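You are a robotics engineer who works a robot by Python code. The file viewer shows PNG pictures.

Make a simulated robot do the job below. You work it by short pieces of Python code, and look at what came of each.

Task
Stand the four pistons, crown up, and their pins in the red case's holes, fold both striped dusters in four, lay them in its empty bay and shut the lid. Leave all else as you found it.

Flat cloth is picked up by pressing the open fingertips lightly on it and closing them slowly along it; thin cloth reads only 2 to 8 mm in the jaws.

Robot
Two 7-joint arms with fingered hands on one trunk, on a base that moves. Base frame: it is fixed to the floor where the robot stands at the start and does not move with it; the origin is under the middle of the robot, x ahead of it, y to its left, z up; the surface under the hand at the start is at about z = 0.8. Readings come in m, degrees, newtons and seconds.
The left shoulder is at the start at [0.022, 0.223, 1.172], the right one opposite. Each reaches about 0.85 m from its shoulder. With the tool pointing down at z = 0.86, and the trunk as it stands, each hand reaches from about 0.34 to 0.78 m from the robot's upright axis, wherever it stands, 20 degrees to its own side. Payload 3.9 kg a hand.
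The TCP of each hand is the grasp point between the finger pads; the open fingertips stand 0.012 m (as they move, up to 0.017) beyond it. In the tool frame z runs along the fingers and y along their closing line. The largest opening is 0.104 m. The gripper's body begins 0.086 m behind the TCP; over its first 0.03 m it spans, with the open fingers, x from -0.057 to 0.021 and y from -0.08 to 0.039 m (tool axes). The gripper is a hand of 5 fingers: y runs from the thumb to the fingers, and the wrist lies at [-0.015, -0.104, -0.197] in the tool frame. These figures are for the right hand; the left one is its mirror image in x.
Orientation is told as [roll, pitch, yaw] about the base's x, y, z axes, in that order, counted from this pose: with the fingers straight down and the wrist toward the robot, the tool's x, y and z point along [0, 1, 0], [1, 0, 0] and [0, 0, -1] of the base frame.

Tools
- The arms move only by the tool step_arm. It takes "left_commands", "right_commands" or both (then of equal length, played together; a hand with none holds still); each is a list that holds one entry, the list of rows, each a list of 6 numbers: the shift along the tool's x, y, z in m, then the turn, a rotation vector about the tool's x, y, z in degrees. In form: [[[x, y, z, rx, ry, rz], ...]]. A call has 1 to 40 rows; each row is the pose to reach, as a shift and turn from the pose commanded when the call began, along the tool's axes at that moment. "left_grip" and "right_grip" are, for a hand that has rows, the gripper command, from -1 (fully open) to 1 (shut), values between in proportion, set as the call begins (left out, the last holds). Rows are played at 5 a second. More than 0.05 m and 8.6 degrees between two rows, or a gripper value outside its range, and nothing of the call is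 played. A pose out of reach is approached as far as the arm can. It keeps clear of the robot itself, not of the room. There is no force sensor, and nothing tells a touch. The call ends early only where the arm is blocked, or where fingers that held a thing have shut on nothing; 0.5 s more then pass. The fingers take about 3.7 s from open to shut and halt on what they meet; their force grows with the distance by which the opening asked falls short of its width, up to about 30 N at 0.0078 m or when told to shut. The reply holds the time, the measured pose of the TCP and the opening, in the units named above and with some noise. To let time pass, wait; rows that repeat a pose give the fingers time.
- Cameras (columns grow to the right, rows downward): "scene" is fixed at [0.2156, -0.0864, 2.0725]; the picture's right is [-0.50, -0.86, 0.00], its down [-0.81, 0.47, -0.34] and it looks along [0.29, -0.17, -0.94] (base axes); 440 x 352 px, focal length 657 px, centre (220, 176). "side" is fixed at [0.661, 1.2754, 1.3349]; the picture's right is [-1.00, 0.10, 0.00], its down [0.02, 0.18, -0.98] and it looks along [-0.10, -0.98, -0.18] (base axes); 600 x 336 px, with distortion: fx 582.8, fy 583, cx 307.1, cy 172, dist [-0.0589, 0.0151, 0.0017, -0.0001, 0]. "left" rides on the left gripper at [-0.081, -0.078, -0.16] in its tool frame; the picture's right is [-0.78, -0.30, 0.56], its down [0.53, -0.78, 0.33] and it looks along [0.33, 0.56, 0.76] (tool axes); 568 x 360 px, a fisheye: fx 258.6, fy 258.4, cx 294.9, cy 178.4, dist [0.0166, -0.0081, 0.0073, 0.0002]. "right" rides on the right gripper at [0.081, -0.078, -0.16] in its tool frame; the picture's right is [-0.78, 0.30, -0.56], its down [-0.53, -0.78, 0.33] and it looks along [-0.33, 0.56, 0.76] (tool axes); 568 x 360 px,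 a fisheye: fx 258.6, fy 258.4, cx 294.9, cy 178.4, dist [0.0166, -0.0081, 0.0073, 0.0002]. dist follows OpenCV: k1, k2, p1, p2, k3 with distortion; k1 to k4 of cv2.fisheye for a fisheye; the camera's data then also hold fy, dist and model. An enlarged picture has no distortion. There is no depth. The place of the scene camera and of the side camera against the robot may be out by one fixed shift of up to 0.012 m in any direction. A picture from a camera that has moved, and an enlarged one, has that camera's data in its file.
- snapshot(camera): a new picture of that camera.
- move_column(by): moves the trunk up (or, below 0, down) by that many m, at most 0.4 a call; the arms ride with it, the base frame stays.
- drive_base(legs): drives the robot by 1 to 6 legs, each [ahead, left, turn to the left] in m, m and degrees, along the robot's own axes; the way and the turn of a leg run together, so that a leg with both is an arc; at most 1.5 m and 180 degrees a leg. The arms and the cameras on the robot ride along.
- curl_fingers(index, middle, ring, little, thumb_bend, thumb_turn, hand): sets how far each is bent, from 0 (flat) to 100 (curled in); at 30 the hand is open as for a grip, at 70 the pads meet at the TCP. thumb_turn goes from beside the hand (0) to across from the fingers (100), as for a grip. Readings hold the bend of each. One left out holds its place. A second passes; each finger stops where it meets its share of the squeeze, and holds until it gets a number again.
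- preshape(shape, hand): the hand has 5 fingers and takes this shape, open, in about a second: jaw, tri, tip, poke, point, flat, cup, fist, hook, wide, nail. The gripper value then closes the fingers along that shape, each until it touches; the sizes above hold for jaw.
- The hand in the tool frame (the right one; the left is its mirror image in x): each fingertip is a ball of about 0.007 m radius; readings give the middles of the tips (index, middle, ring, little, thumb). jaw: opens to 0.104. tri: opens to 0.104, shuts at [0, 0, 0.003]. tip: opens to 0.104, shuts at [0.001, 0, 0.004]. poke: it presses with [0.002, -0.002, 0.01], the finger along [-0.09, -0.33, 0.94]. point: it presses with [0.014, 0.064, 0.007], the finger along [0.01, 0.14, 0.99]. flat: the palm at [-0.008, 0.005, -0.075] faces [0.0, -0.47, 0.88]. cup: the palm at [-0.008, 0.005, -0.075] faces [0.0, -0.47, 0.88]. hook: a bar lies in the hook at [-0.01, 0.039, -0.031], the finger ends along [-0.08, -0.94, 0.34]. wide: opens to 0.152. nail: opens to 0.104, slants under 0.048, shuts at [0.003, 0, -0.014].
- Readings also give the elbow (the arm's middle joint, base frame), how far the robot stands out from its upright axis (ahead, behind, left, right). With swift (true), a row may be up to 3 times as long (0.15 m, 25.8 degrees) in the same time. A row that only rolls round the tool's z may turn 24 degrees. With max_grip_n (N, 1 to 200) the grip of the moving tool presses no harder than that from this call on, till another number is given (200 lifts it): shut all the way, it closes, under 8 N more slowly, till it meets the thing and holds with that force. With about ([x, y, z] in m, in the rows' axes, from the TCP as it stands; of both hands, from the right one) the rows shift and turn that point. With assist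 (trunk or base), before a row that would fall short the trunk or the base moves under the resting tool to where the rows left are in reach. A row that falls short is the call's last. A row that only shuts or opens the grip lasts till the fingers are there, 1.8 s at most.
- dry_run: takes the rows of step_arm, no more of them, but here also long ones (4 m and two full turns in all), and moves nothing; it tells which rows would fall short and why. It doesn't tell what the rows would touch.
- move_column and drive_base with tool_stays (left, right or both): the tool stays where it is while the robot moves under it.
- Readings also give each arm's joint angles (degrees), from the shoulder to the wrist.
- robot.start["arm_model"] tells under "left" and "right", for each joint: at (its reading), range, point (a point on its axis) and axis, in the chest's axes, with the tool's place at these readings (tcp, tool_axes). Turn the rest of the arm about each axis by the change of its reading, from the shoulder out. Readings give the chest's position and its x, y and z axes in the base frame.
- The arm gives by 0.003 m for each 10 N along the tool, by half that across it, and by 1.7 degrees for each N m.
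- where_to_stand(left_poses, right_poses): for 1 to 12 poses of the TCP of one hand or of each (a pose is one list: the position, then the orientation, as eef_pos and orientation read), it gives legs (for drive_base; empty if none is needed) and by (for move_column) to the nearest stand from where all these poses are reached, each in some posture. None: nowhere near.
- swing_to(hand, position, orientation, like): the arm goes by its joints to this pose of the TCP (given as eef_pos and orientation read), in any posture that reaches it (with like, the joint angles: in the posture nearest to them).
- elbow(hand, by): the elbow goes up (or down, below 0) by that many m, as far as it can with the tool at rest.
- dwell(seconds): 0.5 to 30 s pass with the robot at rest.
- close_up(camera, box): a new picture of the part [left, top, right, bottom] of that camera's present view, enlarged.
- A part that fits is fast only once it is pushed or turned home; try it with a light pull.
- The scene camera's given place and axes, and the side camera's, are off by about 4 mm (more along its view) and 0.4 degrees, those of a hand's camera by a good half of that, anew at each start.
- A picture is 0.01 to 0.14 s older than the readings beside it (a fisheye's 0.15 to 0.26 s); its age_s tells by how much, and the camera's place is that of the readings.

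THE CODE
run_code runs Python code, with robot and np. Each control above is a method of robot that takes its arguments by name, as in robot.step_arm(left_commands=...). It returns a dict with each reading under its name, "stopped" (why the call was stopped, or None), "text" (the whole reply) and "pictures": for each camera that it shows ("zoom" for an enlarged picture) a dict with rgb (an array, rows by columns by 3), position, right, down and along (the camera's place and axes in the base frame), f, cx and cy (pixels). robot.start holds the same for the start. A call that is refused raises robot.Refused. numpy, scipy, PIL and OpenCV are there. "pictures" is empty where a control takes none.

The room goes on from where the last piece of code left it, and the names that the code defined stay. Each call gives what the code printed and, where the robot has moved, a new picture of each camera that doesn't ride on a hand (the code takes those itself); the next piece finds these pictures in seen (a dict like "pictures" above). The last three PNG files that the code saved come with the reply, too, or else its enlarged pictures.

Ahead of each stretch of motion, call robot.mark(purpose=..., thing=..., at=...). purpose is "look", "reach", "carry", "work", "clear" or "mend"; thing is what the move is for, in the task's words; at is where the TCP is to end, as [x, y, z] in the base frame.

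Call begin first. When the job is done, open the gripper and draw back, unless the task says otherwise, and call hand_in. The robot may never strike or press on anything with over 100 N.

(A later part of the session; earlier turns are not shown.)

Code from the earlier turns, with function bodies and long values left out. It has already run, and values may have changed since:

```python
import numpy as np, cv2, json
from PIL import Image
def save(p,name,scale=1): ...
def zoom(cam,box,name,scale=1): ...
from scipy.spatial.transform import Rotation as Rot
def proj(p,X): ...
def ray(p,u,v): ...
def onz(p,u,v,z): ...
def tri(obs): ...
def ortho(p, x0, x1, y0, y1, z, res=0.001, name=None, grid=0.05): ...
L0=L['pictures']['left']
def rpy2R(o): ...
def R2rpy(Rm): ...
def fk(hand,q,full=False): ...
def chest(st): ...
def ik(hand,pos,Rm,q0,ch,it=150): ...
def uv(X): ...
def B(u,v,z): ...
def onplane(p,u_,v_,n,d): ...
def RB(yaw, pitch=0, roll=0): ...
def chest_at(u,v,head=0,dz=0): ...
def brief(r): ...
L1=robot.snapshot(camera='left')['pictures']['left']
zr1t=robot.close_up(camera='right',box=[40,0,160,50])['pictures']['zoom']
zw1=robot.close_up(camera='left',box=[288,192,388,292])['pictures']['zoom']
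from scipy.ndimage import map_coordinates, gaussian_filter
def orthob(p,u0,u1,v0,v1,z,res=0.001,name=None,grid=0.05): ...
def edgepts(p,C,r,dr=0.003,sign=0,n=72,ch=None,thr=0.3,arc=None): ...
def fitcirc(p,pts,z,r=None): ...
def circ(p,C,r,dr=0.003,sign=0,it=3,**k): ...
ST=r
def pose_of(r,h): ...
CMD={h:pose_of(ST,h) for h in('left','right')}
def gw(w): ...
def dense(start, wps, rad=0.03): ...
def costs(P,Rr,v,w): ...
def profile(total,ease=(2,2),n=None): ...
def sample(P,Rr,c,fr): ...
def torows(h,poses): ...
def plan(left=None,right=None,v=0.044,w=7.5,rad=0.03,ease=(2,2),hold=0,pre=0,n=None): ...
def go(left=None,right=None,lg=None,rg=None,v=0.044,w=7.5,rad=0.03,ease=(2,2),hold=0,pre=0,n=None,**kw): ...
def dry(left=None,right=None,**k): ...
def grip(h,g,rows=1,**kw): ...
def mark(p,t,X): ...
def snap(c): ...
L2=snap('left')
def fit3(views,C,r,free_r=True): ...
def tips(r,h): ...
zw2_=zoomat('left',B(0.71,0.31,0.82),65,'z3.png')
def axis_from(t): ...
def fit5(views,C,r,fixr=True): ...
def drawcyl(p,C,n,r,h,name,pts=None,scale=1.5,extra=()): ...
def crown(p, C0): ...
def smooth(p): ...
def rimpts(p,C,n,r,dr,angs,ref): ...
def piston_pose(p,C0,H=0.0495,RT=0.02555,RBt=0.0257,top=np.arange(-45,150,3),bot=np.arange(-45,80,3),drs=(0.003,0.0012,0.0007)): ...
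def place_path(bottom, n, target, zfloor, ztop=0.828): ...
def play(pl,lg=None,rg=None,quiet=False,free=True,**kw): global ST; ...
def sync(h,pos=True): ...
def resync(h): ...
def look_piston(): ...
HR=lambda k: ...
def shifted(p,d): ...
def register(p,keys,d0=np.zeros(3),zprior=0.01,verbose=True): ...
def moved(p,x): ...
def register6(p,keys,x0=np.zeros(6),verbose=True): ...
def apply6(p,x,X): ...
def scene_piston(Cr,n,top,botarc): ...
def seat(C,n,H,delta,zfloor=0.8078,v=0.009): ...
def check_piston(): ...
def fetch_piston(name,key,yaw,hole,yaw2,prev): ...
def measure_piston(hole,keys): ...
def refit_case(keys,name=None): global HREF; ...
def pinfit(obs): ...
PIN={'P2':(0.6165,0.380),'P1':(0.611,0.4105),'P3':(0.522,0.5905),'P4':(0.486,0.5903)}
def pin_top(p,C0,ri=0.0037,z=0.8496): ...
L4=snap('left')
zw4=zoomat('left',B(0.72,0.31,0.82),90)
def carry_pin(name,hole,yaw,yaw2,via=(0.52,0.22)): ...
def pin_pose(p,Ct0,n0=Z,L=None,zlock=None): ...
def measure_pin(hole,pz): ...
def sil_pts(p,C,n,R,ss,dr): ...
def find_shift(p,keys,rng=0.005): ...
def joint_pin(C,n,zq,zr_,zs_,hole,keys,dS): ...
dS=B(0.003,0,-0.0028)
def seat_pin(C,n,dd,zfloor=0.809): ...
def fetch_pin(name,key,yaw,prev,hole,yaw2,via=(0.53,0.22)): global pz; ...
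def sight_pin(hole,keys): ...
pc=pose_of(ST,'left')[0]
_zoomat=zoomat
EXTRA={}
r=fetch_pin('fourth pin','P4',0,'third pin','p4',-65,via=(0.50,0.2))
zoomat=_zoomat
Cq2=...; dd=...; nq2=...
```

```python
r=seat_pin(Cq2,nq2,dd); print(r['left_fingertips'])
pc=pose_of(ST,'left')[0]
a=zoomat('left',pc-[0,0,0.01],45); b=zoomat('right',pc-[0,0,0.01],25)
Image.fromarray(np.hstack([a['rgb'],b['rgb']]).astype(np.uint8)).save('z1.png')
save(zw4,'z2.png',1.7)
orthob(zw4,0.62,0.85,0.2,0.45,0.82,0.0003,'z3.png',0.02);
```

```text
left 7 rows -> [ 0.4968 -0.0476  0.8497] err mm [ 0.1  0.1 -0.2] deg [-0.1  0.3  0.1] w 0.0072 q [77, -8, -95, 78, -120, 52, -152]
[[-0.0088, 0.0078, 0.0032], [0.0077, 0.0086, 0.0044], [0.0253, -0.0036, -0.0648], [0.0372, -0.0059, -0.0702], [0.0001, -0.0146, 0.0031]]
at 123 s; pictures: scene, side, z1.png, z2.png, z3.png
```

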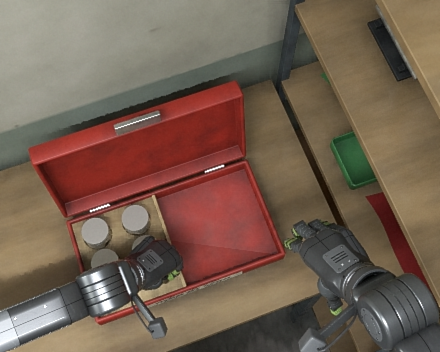

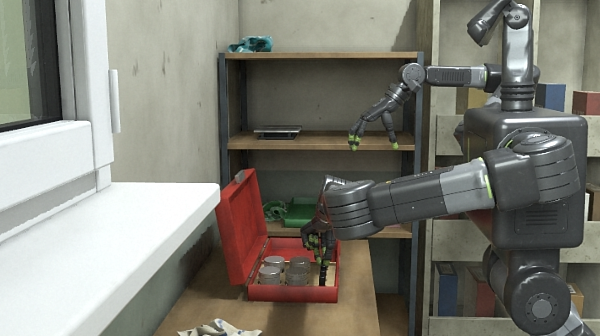

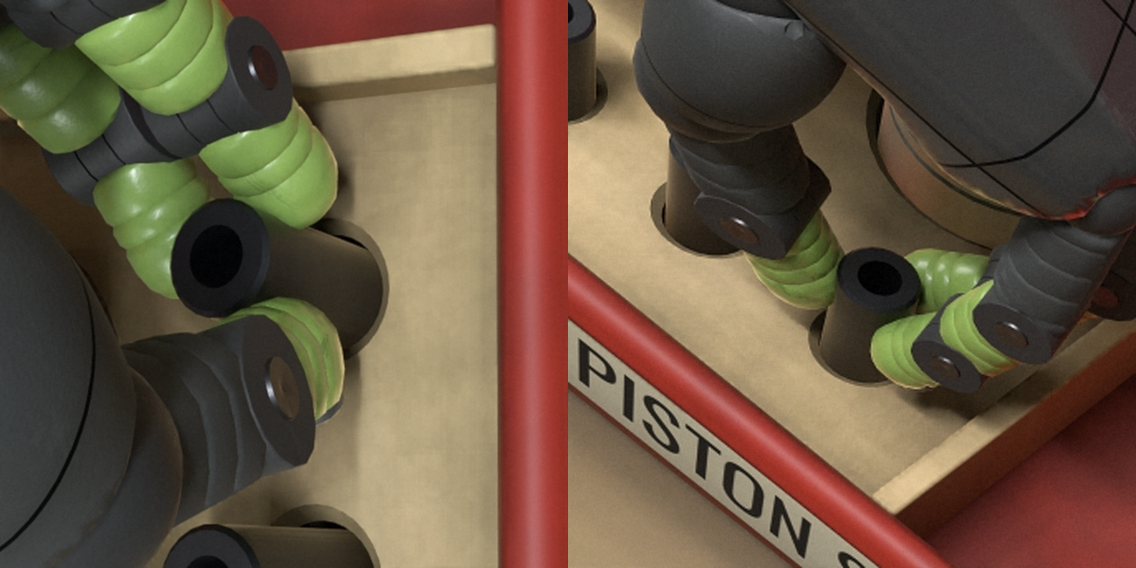

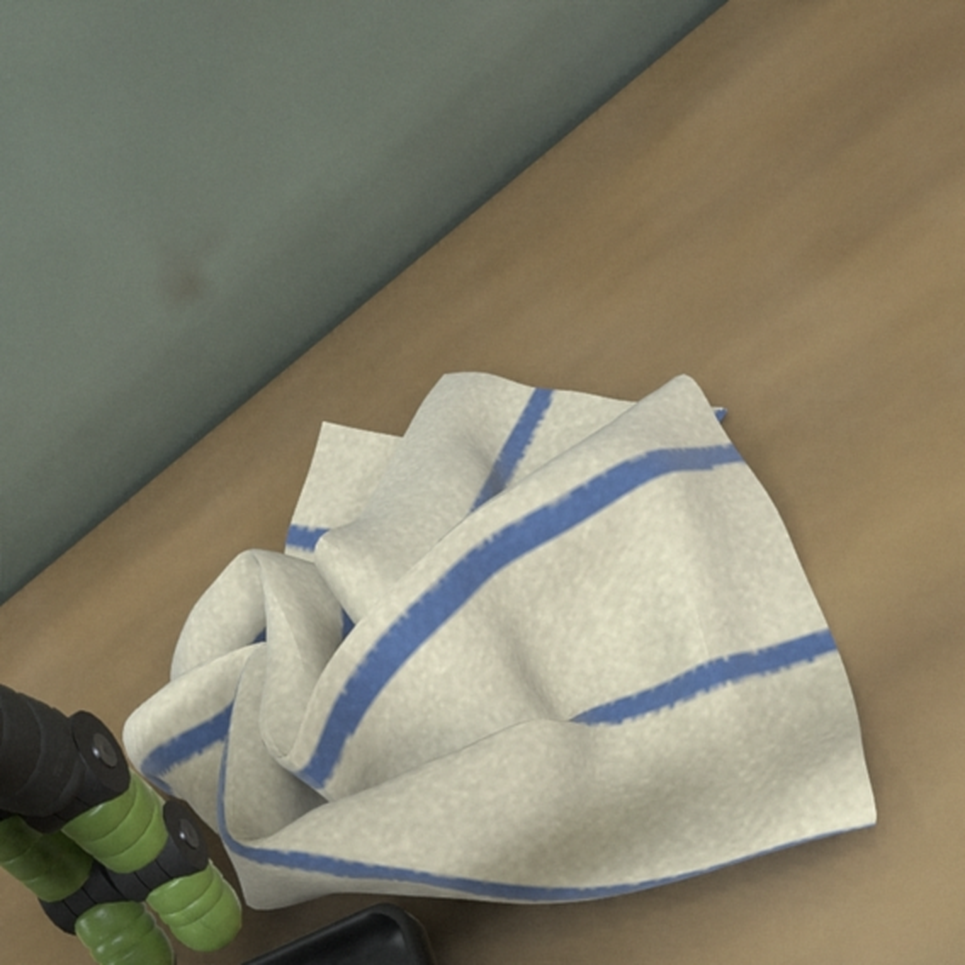

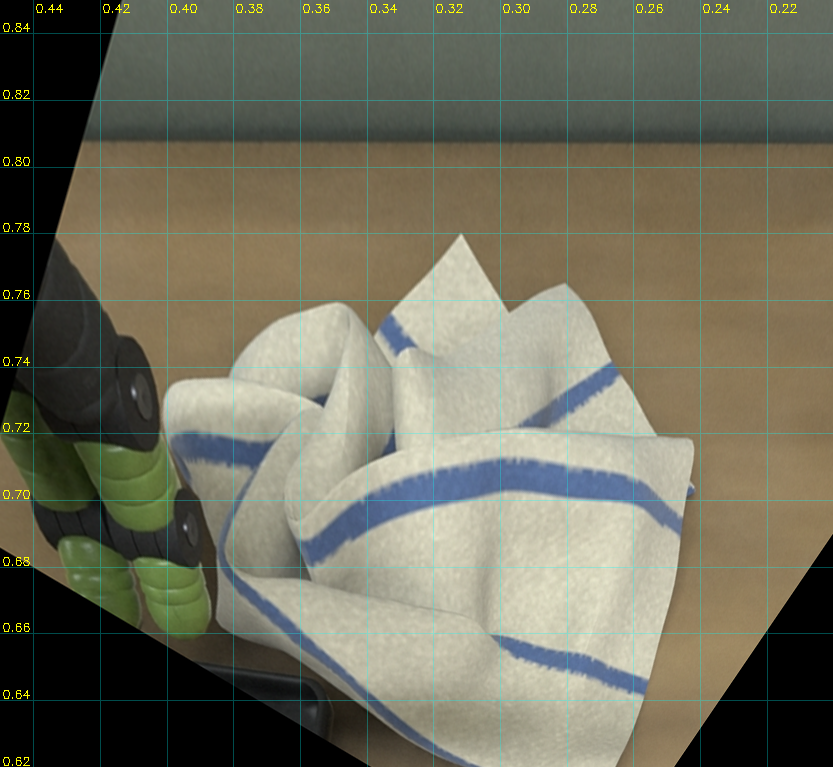

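```python
zsw=robot.close_up(camera='side',box=[170,290,270,336])['pictures']['zoom']; save(zsw,'z1.png',1.8)
zrw=zoomat('right',B(0.72,0.32,0.82),30,'z2.png',1.7)
X,e=tri([(zw4,323/1.7,422/1.7),(zw2_,305/1.5,432/1.5)]); print('white back corner',uv(X).round(4),e)
print('in side',proj(shifted(zsw,dS),X)*1.8,'in right',proj(zrw,X)*1.7)
print('white front point',uv(tri([(zw4,876/1.7,822/1.7),(zw2_,820/1.5,438/1.5)])[0]).round(4))
zy=EXTRA['y']
X,e=tri([(zy,652/1.6,410/1.6),(zr1t,570/1.6,512/1.6)]); print('yellow right corner',uv(X).round(4),e)
X,e=tri([(zy,195/1.6,672/1.6),(zr1t,443/1.6,311/1.6)]); print('yellow back corner',uv(X).round(4),e)
orthob(zy,0.64,0.84,0.42,0.74,0.812,0.0003,'z3.png',0.02);
```

```text
white back corner [0.7743 0.3116 0.8252] [0.00031513767558024247, 0.00031513767558024236]
in side [ 88.47138534 476.40568978] in right [704.42537025 283.89898048]
white front point [0.6134 0.2687 0.8082]
yellow right corner [0.7491 0.4972 0.7989] [0.000826135634742077, 0.0008261356347420976]
yellow back corner [0.814  0.6713 0.799 ] [0.00031757800756728285, 0.000317578007567156]
at 123 s; pictures: z1.png, z2.png, z3.png
```

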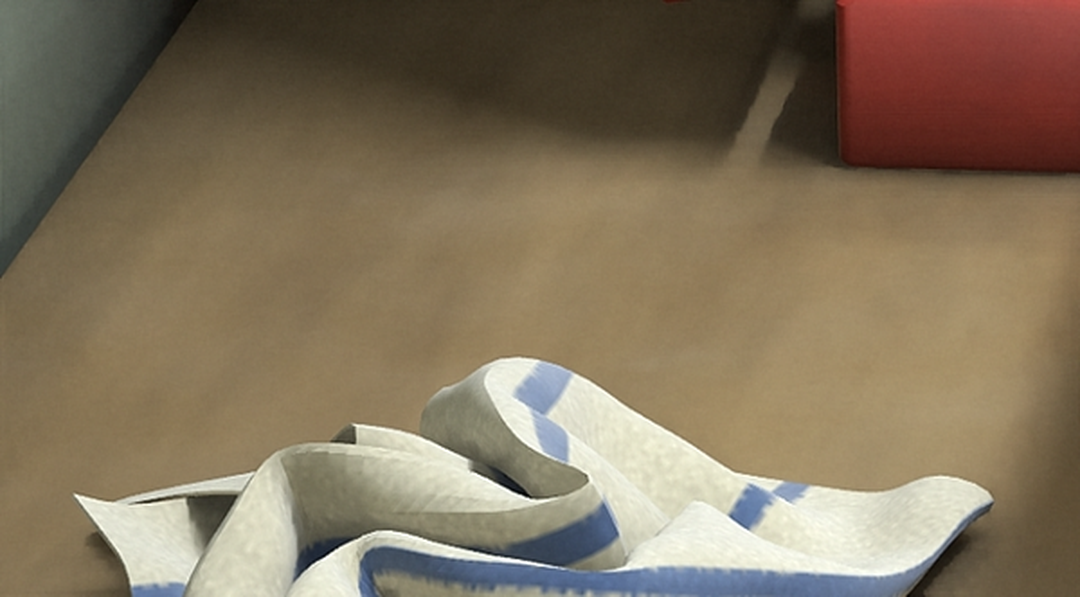

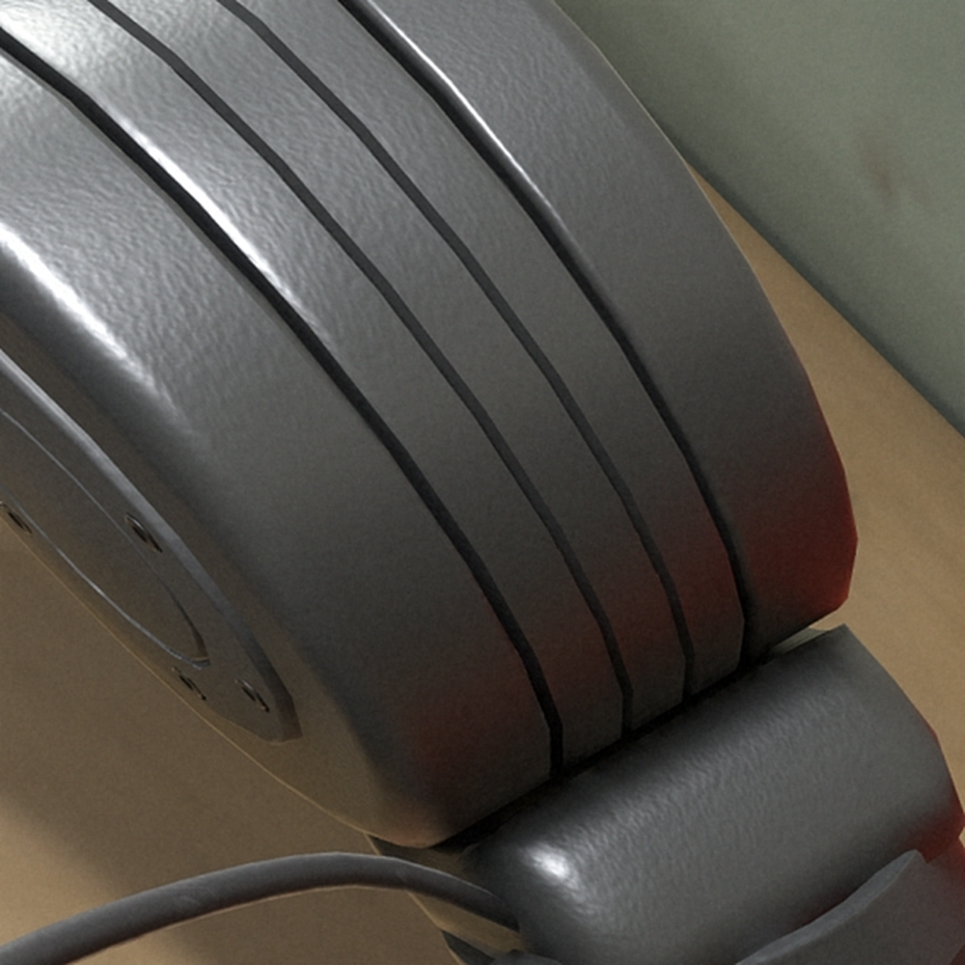

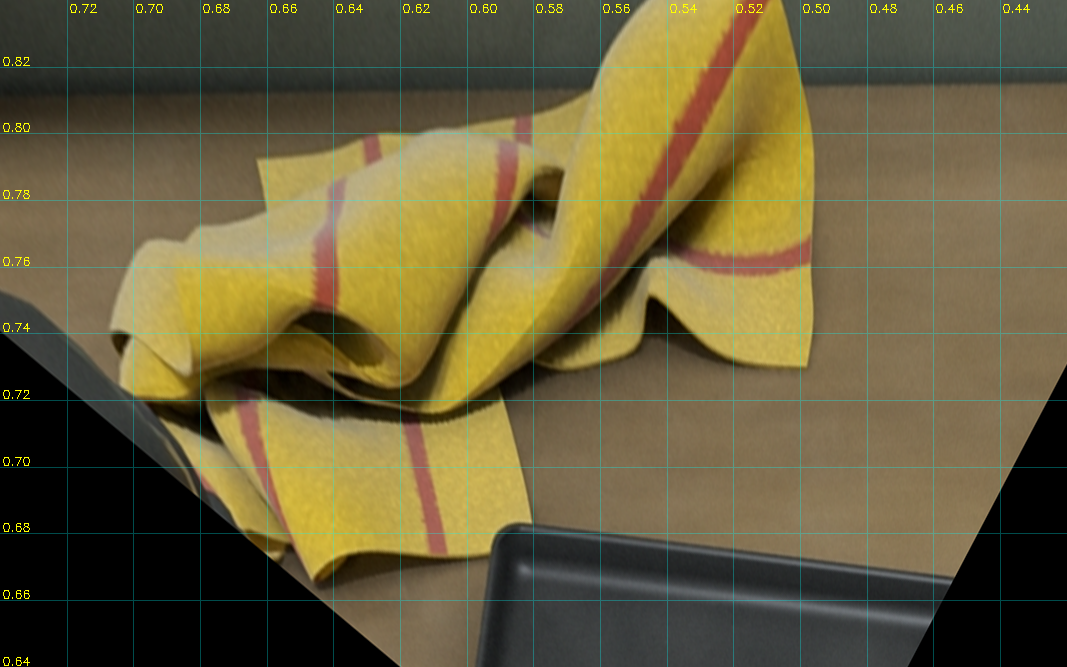

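```python
def RT(yaw,ry=0,rx=0): return RB(yaw)@Rot.from_euler('y',ry,degrees=True).as_matrix()@Rot.from_euler('x',rx,degrees=True).as_matrix()
def handpts(h,w=0.034):
    s=1 if h=='left' else -1; t=w/2+0.007
    P=[(-0.009,t,0.004,.007),(0.009,t,0.004,.007),(-0.009,t+.011,-0.013,.008),(0.009,t+.011,-0.013,.008),(-0.01,t+.016,-0.036,.009),(0.009,t+.016,-0.038,.009),
       (-0.012,0.03,-0.078,.011),(0.01,0.03,-0.08,.011),(0.03,0.03,-0.078,.011),(0.049,0.026,-0.075,.010),(0.028,0.03,-0.03,.009),(0.045,0.024,-0.038,.009),(0.027,0.002,-0.03,.008),
       (0,-t,0.002,.007),(0,-t-.008,-0.017,.009),(0,-0.04,-0.07,.014),(0.018,-0.04,-0.125,.04),(0.015,-0.104,-0.197,.05),(-0.081,-0.078,-0.165,.022)]
    P=np.array(P); P[:,0]*=s; return P
def extents(h,pos,Rm,w=0.034):
    P=handpts(h,w); X=np.array([uv(pos+Rm@q[:3]) for q in P]); return (X-P[:,3:]).min(0).round(3),(X+P[:,3:]).max(0).round(3)
for yaw,ry,rx in[(-43,20,0),(-30,20,0),(-20,15,0),(0,0,0),(-43,30,0),(-60,30,0)]:
    Rg=RT(yaw,ry,rx); g=B(0.771,0.312,0.816)
    q,e,el=ik('left',g,Rg,[75,35,-85,70,-120,45,-150],chest(ST)); print(yaw,ry,rx,extents('left',g,Rg),round(e,4),q.round(0),uv(el).round(2))
sd=shifted(zsw,dS)
for n,obs in dict(tip=[(zw4,323/1.7,422/1.7),(sd,75/1.8,493/1.8)],stripeL=[(zw4,290/1.7,527/1.7),(sd,131/1.8,584/1.8)],hump=[(zw4,317/1.7,545/1.7),(sd,352/1.8,425/1.8)],loop=[(zw4,248/1.7,550/1.7),(sd,283/1.8,450/1.8)],upper=[(zw4,445/1.7,375/1.7),(sd,120/1.8,500/1.8)],ridge=[(zw4,685/1.7,376/1.7),(sd,500/1.8,360/1.8)]).items():
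    X,e=tri(obs); print(n,uv(X).round(4),np.round(e,4))
save(zw1,'z1.png',1.7)
p0=uv(pose_of(ST,'left')[0]); Rg=RT(-43,20)
dry([(B(p0[0],p0[1],0.905),CMD['left'][1],0.025),(B(0.56,0.2,0.925),RT(-50,8)),(B(0.755,0.312,0.90),Rg),(B(0.771,0.312,0.816),Rg)]);
```

```text
-43 20 0 (array([0.602, 0.246, 0.802]), array([0.818, 0.394, 1.056])) 0.0002 [  86.   20. -113.   60. -111.   29. -170.] [0.43 0.5  1.13]
-30 20 0 (array([0.604, 0.214, 0.802]), array([0.815, 0.368, 1.056])) 0.0 [  76.   19.  -93.   60. -132.   45. -157.] [0.42 0.5  1.09]
-20 15 0 (array([0.611, 0.203, 0.803]), array([0.817, 0.363, 1.06 ])) 0.0001 [  76.   18.  -91.   57. -132.   49. -149.] [0.43 0.49 1.08]
0 0 0 (array([0.617, 0.209, 0.805]), array([0.82 , 0.377, 1.063])) 0.0 [  74.   18.  -86.   56. -131.   52. -130.] [0.42 0.49 1.08]
-43 30 0 (array([0.587, 0.232, 0.801]), array([0.811, 0.37 , 1.044])) 0.0001 [  76.   22.  -96.   65. -139.   40. -164.] [0.42 0.51 1.09]
-60 30 0 (array([0.578, 0.25 , 0.801]), array([0.809, 0.409, 1.044])) 0.0002 [  94.   17. -134.   64. -113.   11. -170.] [0.44 0.49 1.17]
tip [0.7771 0.3116 0.8222] [0.0002 0.0002]
stripeL [0.7607 0.3339 0.8155] [0.0002 0.0002]
hump [0.7215 0.3264 0.8435] [0.0001 0.0001]
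loop [0.7309 0.3407 0.8457] [0.0005 0.0005]
upper [0.7787 0.2792 0.8058] [0.0009 0.0009]
ridge [0.7147 0.2431 0.8199] [0.0021 0.0021]
every row is in reach
left fingertips at the last pose, as now bent (base frame): [[0.808, 0.18, 0.809], [0.821, 0.19, 0.814], [0.808, 0.194, 0.885], [0.814, 0.202, 0.895], [0.801, 0.202, 0.813]]
at 123 s; pictures: scene, side, z1.png
```

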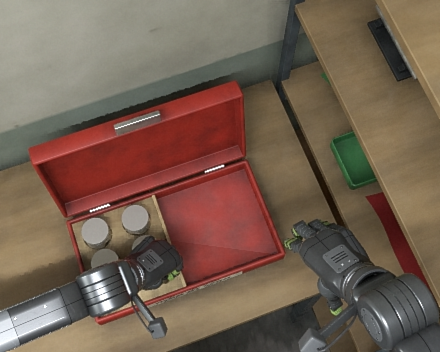

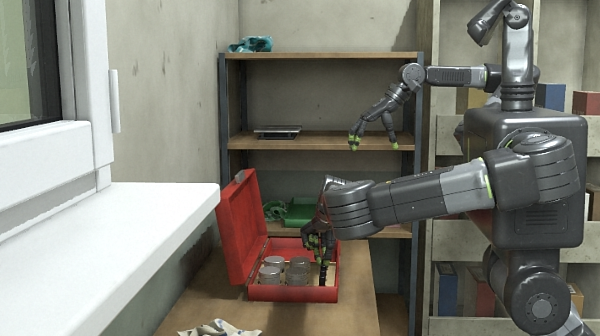

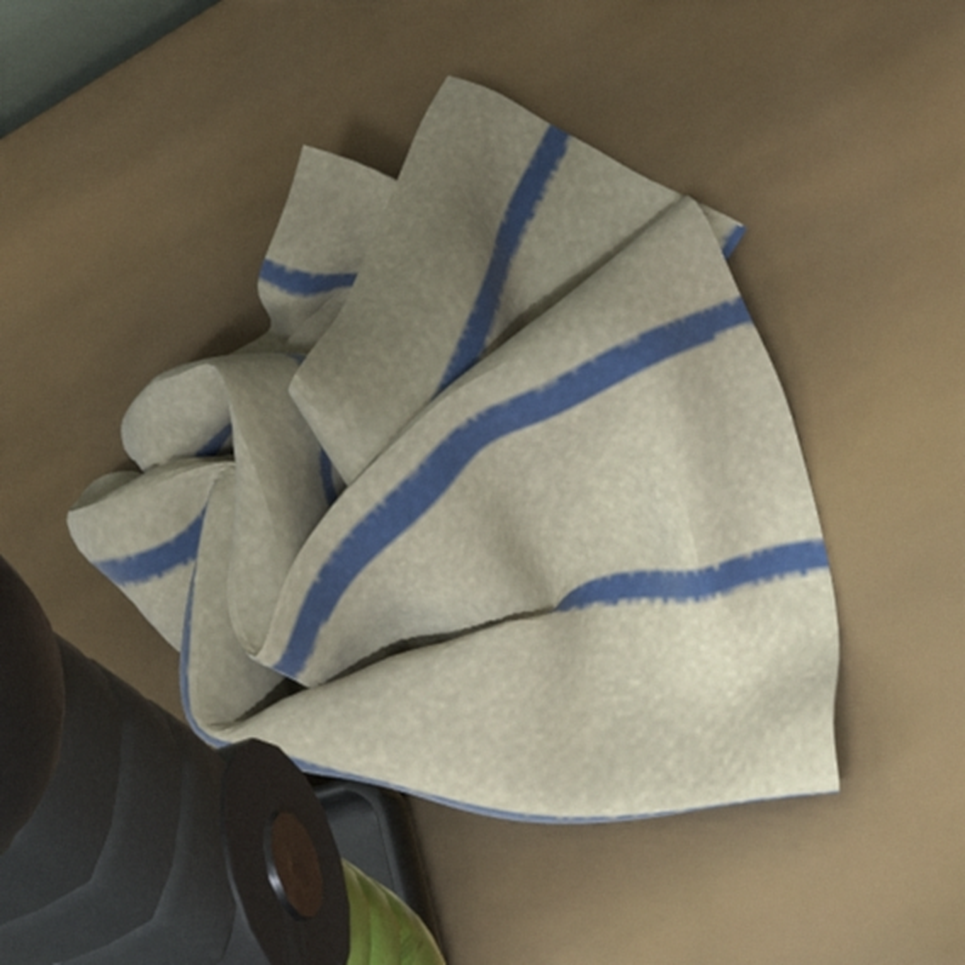

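```python
p0=uv(pose_of(ST,'left')[0])
mark('clear','fourth pin',B(p0[0],p0[1],0.9))
grip('left',gw(0.023),rows=3,quiet=True); sync('left')
Rg=RT(-25,10); g=B(0.770,0.3145,0.872)
print(extents('left',g,Rg,0.036))
mark('reach','white duster, a corner',B(0.771,0.314,0.815))
r=go([(B(p0[0],p0[1],0.905),CMD['left'][1],0.025),(B(0.57,0.2,0.925),RT(-42,4)),(B(0.755,0.312,0.91),Rg,0.025),(g,Rg)],lg=gw(0.036),ease=(2,3))
print(r['left_fingertips'])
zc=zoomat('left',B(0.765,0.315,0.82),50,'z1.png')
zsw=robot.close_up(camera='side',box=[160,280,260,336])['pictures']['zoom']; save(zsw,'z2.png',1.8)
zoomat('right',B(0.56,0.0,0.84),60,'z3.png');
```

```text
(array([0.618, 0.227, 0.859]), array([0.818, 0.391, 1.119]))
left 16 rows -> [0.7696 0.3145 0.8712] err mm [-0.4  0.  -0.8] deg [-0.2  0.3 -0.1] w 0.035 q [82, 23, -91, 62, -118, 49, -159]
[[-0.0095, 0.0249, 0.0039], [0.0075, 0.0244, 0.0039], [0.0244, -0.0072, -0.0562], [0.0361, -0.0078, -0.0624], [-0.0004, -0.0261, 0.0024]]
at 128 s; pictures: scene, side, z1.png, z2.png, z3.png
```

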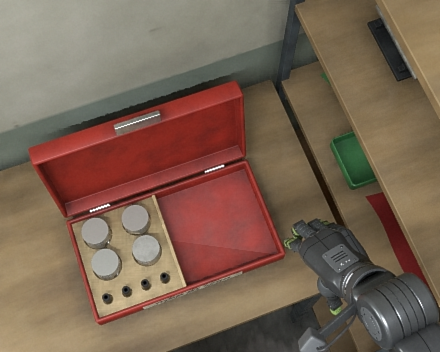

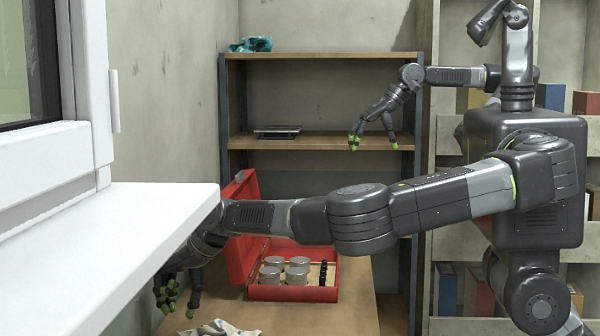

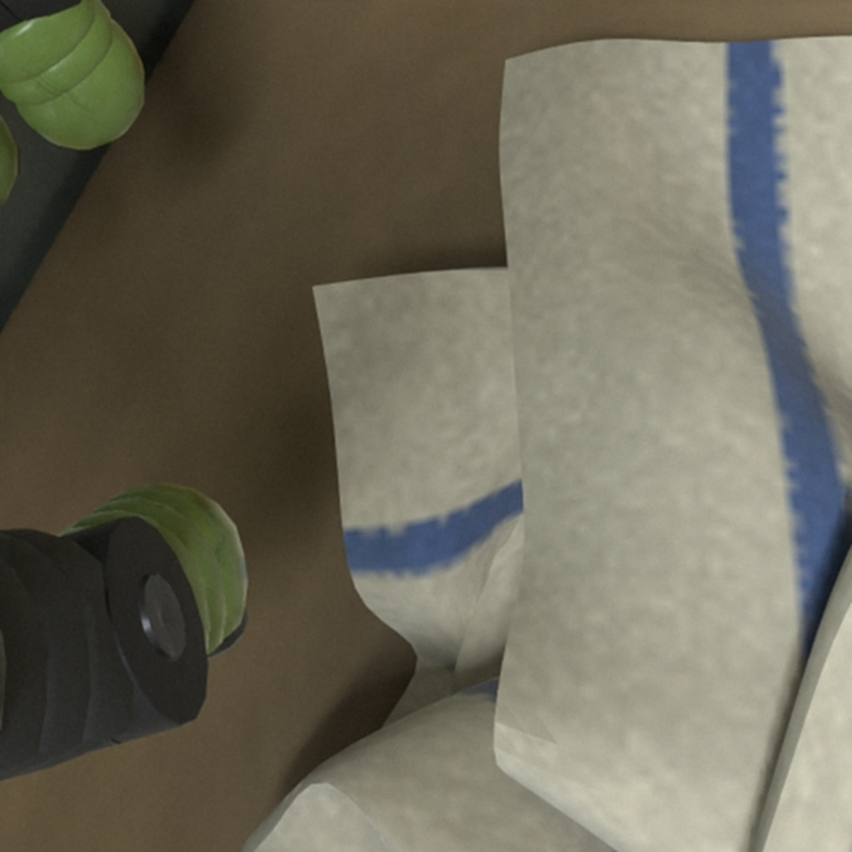

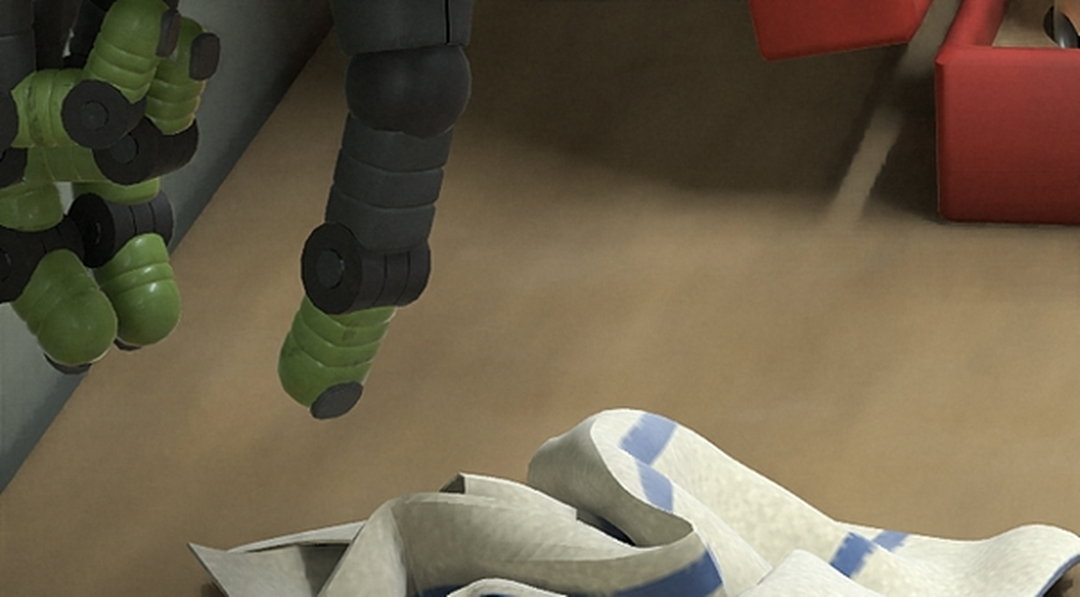

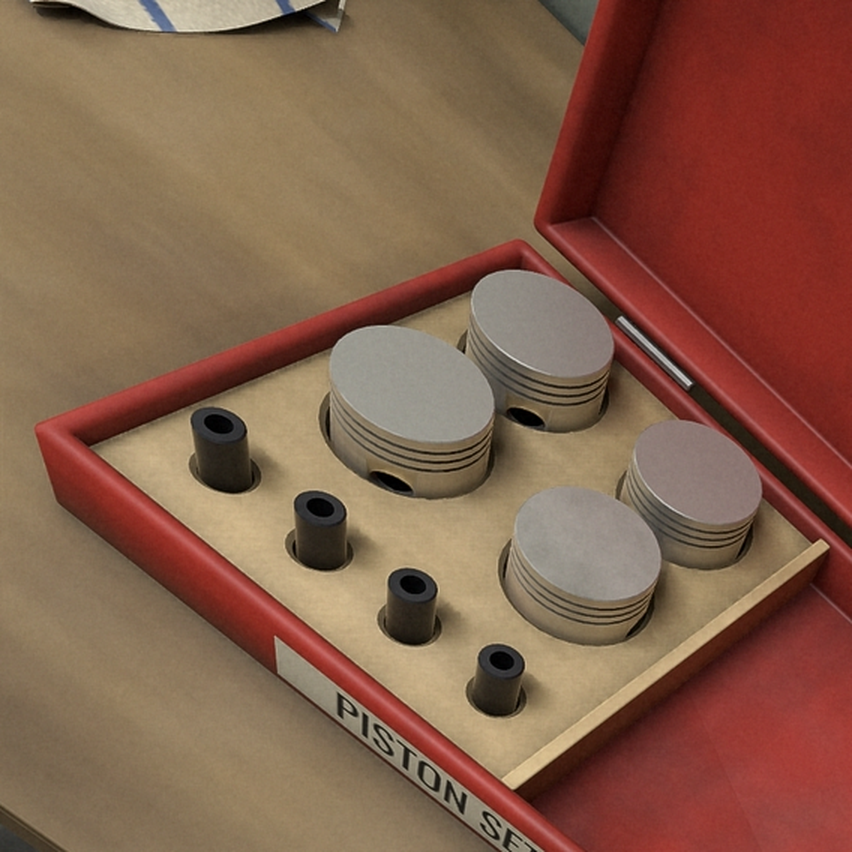

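```python
sd=shifted(zsw,dS)
for n,obs in dict(tip1=[(zc,313/1.5,286/1.5),(zw4,323/1.7,422/1.7),(sd,189/1.8,543/1.8)],stripeL=[(zc,344/1.5,530/1.5),(zw4,290/1.7,527/1.7)],tip2=[(zc,505/1.5,59/1.5),(zw1,448/1.7,76/1.7)],
   hump=[(zc,497/1.5,762/1.5),(zw4,315/1.7,548/1.7)],s2=[(zc,750/1.5,42/1.5),(zw4,546/1.7,391/1.7)]).items():
    X,e=tri(obs); print(n,uv(X).round(4),np.round(e,4))
def drawpts(p,P,name,scale=1.5,r=0.007):
    im=np.ascontiguousarray(cv2.resize(p['rgb'].astype(np.uint8),None,fx=scale,fy=scale,interpolation=cv2.INTER_CUBIC))
    cols=[(255,0,0),(0,255,0),(0,255,255),(255,0,255),(255,255,0),(255,128,0)]
    for i,t in enumerate(P):
        c=proj(p,np.array(t))*scale; d=(np.array(t)-p['position'])@p['along']
        if np.isfinite(c).all(): cv2.circle(im,(int(c[0]),int(c[1])),max(2,int(r*p['f']/d*scale)),cols[i%6],1)
    Image.fromarray(im).save(name)
ft=np.array(ST['left_fingertips'])[[0,1,4]]
g=B(0.772,0.3145,0.816)
P=[g+Rg@t for t in ft]; print([uv(x).round(4) for x in P])
g2=g-0.012*Rg[:,1]; P2=[g2+Rg@np.array(t) for t in[(-0.009,0.006,0.004),(0.008,0.006,0.004),(0,-0.008,0.003)]]
drawpts(zc,P+P2,'z1.png'); drawpts(zw4,P+P2,'z2.png')
# bench height from the wood grain
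def sweep(pa,pb,u0,u1,v0,v1,zs):
    out=[]
    for z in zs:
        a=orthob(pa,u0,u1,v0,v1,z,0.0005,None,0).astype(float).mean(2); b=orthob(pb,u0,u1,v0,v1,z,0.0005,None,0).astype(float).mean(2)
        f=lambda x: gaussian_filter(x,2)-gaussian_filter(x,14); a=f(a)[20:-20,20:-20]; b=f(b)[20:-20,20:-20]
        out.append((a*b).sum()/np.sqrt((a*a).sum()*(b*b).sum()))
    return np.array(out)
zs=np.arange(0.794,0.812,0.001)
for pa,pb in[(L2,L4),(L1,L4),(L0,L4),(L2,L1)]:
    s=sweep(pa,pb,0.44,0.6,0.15,0.32,zs); print(zs[s.argmax()].round(4),s.max().round(2))
```

```text
tip1 [0.7786 0.3113 0.822 ] [0.002  0.0007 0.0014]
stripeL [0.7674 0.3353 0.8092] [0.0005 0.0005]
tip2 [0.7818 0.2774 0.8101] [0.0006 0.0006]
hump [0.724  0.328  0.8408] [0.0006 0.0006]
s2 [0.7657 0.2612 0.7926] [0.0007 0.0007]
[array([0.7909, 0.2961, 0.8105]), array([0.7975, 0.3115, 0.8135]), array([0.7484, 0.3256, 0.8136])]
0.803 0.02
0.805 -0.05
0.812 0.06
0.803 0.08
at 128 s; pictures: z1.png, z2.png
```

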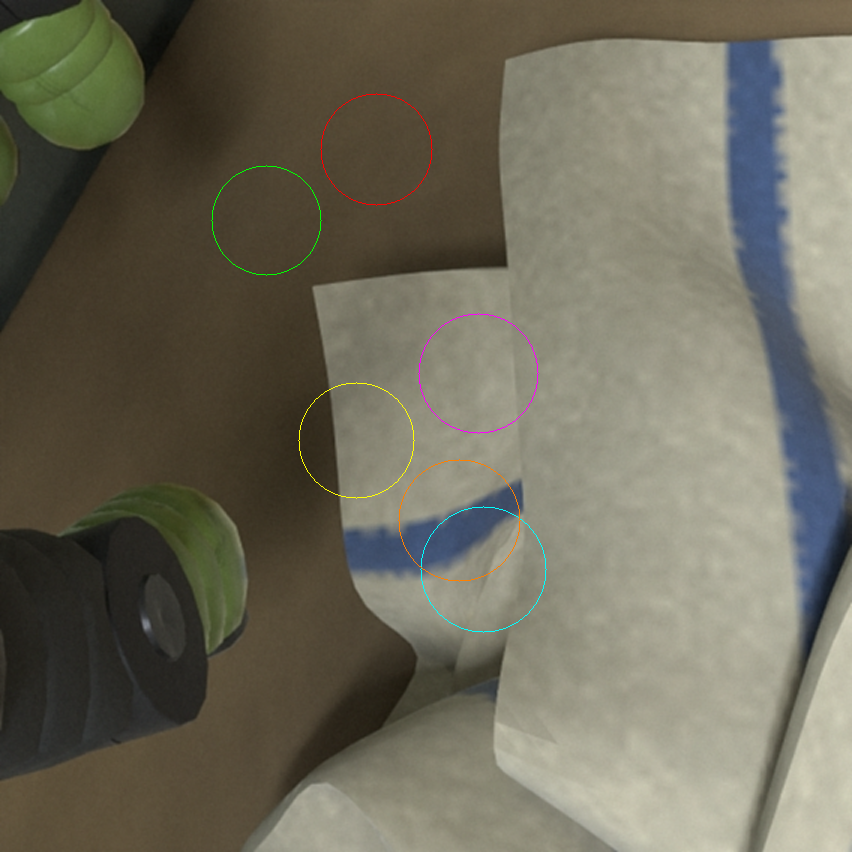

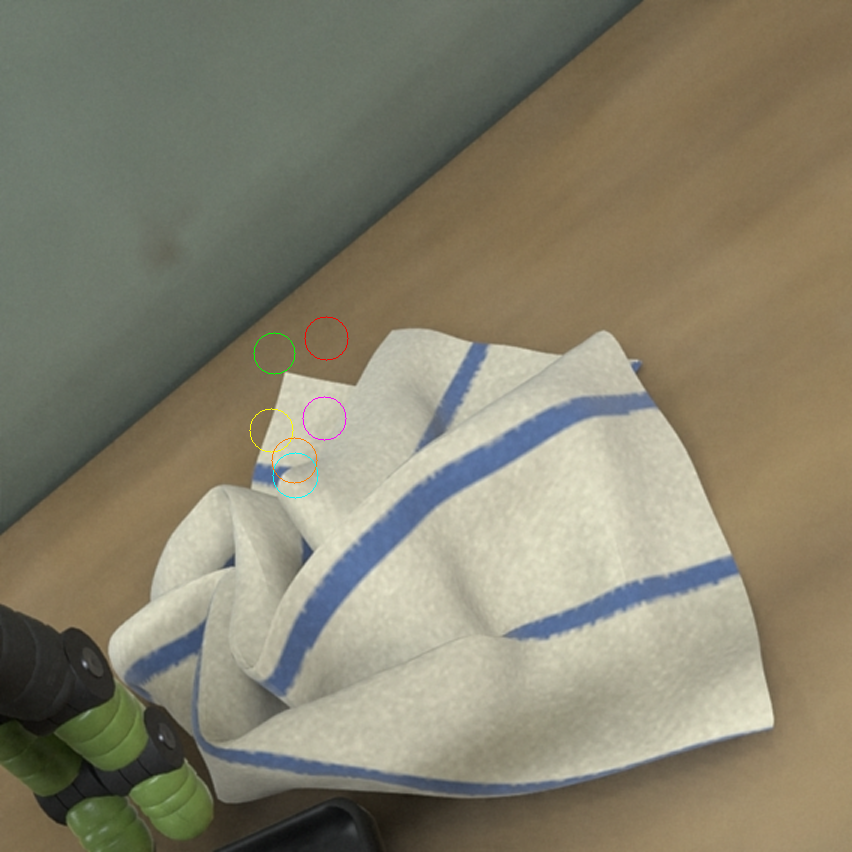

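```python
sync('left'); g=B(0.7735,0.3155,0.8155)
r=go([(B(0.7735,0.3155,0.85),Rg,0.01),(g,Rg)],v=0.018,ease=(1,2)); print(r['left_fingertips'])
zc=zoomat('left',B(0.765,0.315,0.82),55,'z1.png')
zsw=robot.close_up(camera='side',box=[160,280,260,336])['pictures']['zoom']; save(zsw,'z2.png',1.8)
```

```text
left 5 rows -> [0.7736 0.3152 0.8153] err mm [ 0.1 -0.3 -0.2] deg [-0.2  0.2 -0.1] w 0.0351 q [77, 20, -92, 56, -120, 43, -160]
[[-0.0095, 0.0249, 0.0039], [0.0075, 0.0244, 0.0039], [0.0244, -0.0072, -0.0562], [0.0361, -0.0078, -0.0624], [-0.0004, -0.0261, 0.0024]]
at 130 s; pictures: scene, side, z1.png, z2.png
```

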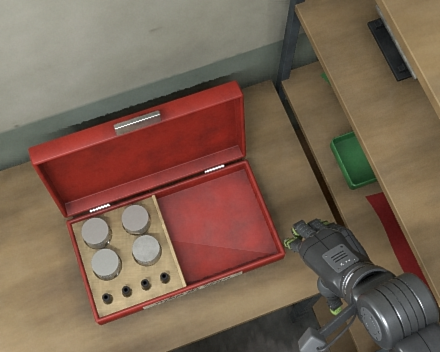

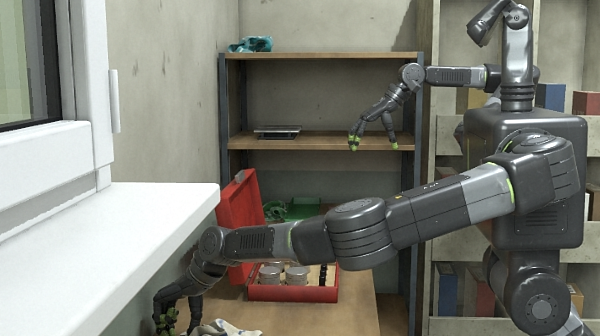

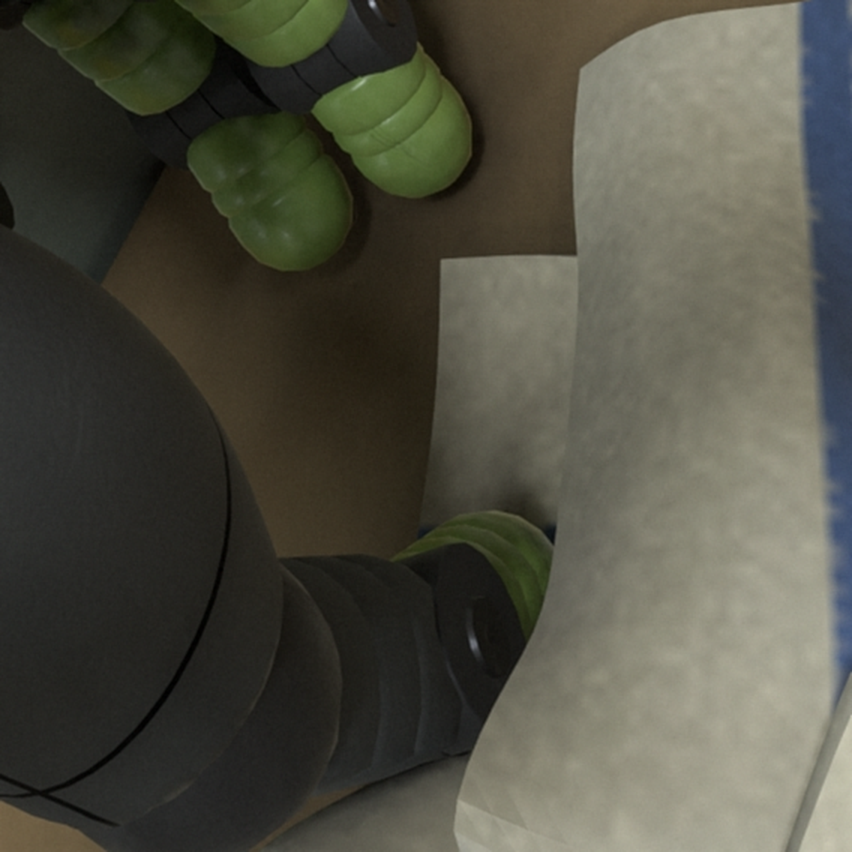

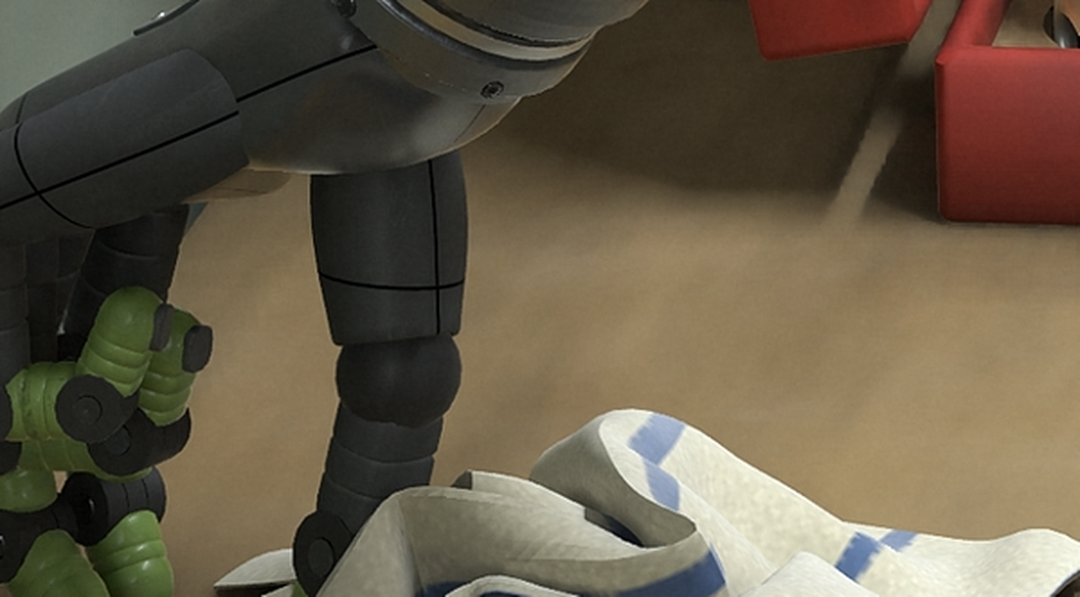

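```python
zr_=zoomat('right',B(0.77,0.31,0.815),14,'z1.png',1.6)
for zz in(0.804,0.808,0.812,0.816): 
    X=onz(zc,441/1.5,259/1.5,zz); print(zz,uv(X).round(4),(Rg.T@(X-pose_of(ST,'left')[0])).round(4),(proj(shifted(zr_,B(0.003,0.002,0)),X)*1.6).round(0))
X,e=tri([(zc,581/1.5,68/1.5),(shifted(zsw,dS),214/1.8,585/1.8)]); print('tip2',uv(X),e,proj(shifted(zr_,B(0.003,0.002,0)),X)*1.6)
```

```text
0.804 [0.7856 0.3091 0.804 ] [-0.0024  0.0135  0.0111] [509. 327.]
0.808 [0.7823 0.3076 0.808 ] [-0.0044  0.0111  0.0066] [499. 311.]
0.812 [0.779  0.3062 0.812 ] [-0.0063  0.0088  0.0022] [488. 295.]
0.816 [0.7758 0.3047 0.816 ] [-0.0083  0.0064 -0.0022] [478. 278.]
tip2 [0.78274195 0.28277598 0.80040775] [0.0018502599289334193, 0.0018502599289336183] [640.86810664 494.87636486]
at 130 s; pictures: z1.png
```

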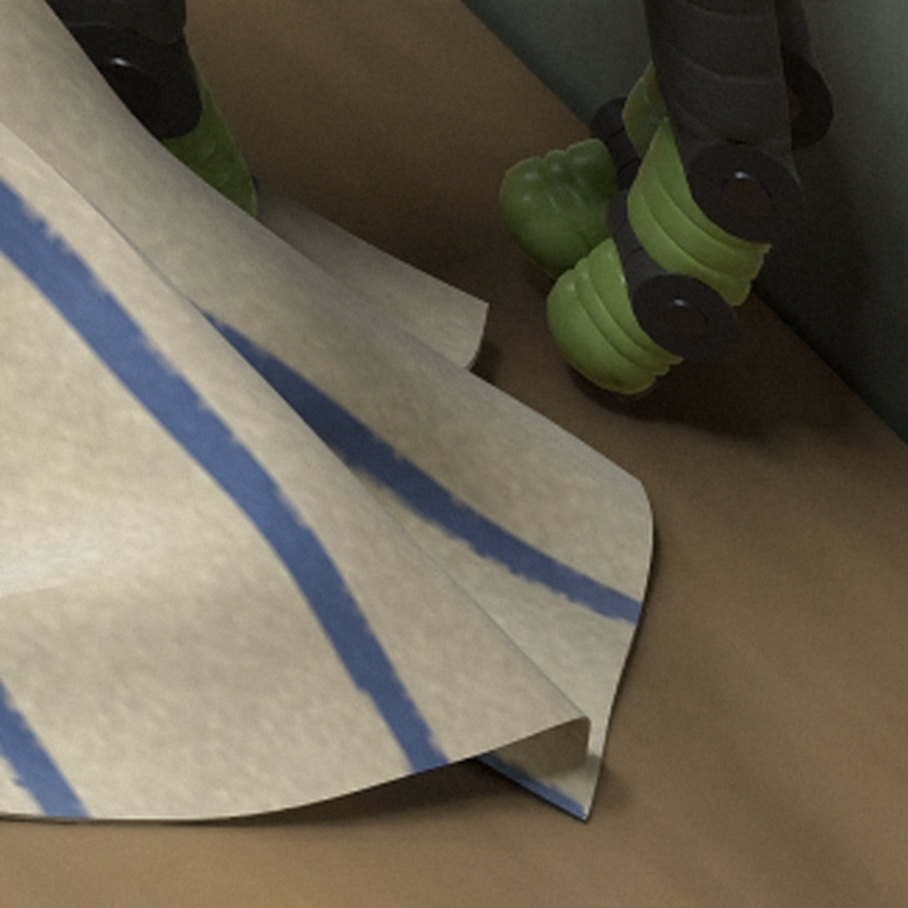

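```python
mark('work','white duster, pinch the corner',g)
p0=CMD['left'][0]; xh=Rg[:,0]*[1,1,0]; xh/=np.linalg.norm(xh)
a=p0+[0,0,-0.002]
poses=[(a,Rg)]+[(a-0.009*f*Rg[:,1]-0.002*f*xh,Rg) for f in np.linspace(0.15,1,7)]
r=play({'left':poses},lg=1,max_grip_n=15,free=False); print(r['left_fingertips'],r['left_bend'])
zc=zoomat('left',B(0.765,0.315,0.82),45,'z1.png')
zr_=zoomat('right',B(0.77,0.31,0.815),14,'z2.png',1.6)
```

```text
left 8 rows -> [0.7643 0.3178 0.8136] err mm [-0.2  0.3  0.1] deg [-0.1  0.2 -0.1] w 0.0 q [77, 22, -92, 59, -122, 43, -157]
[[-0.0094, -0.0001, 0.0028], [0.0078, 0.0009, 0.0055], [0.0244, -0.0072, -0.0562], [0.0361, -0.0078, -0.0624], [0.0006, -0.0076, 0.0044]] [71.0, 71.0, 95.0, 97.0, 70.0, 100.0]
at 132 s; pictures: scene, side, z1.png, z2.png
```

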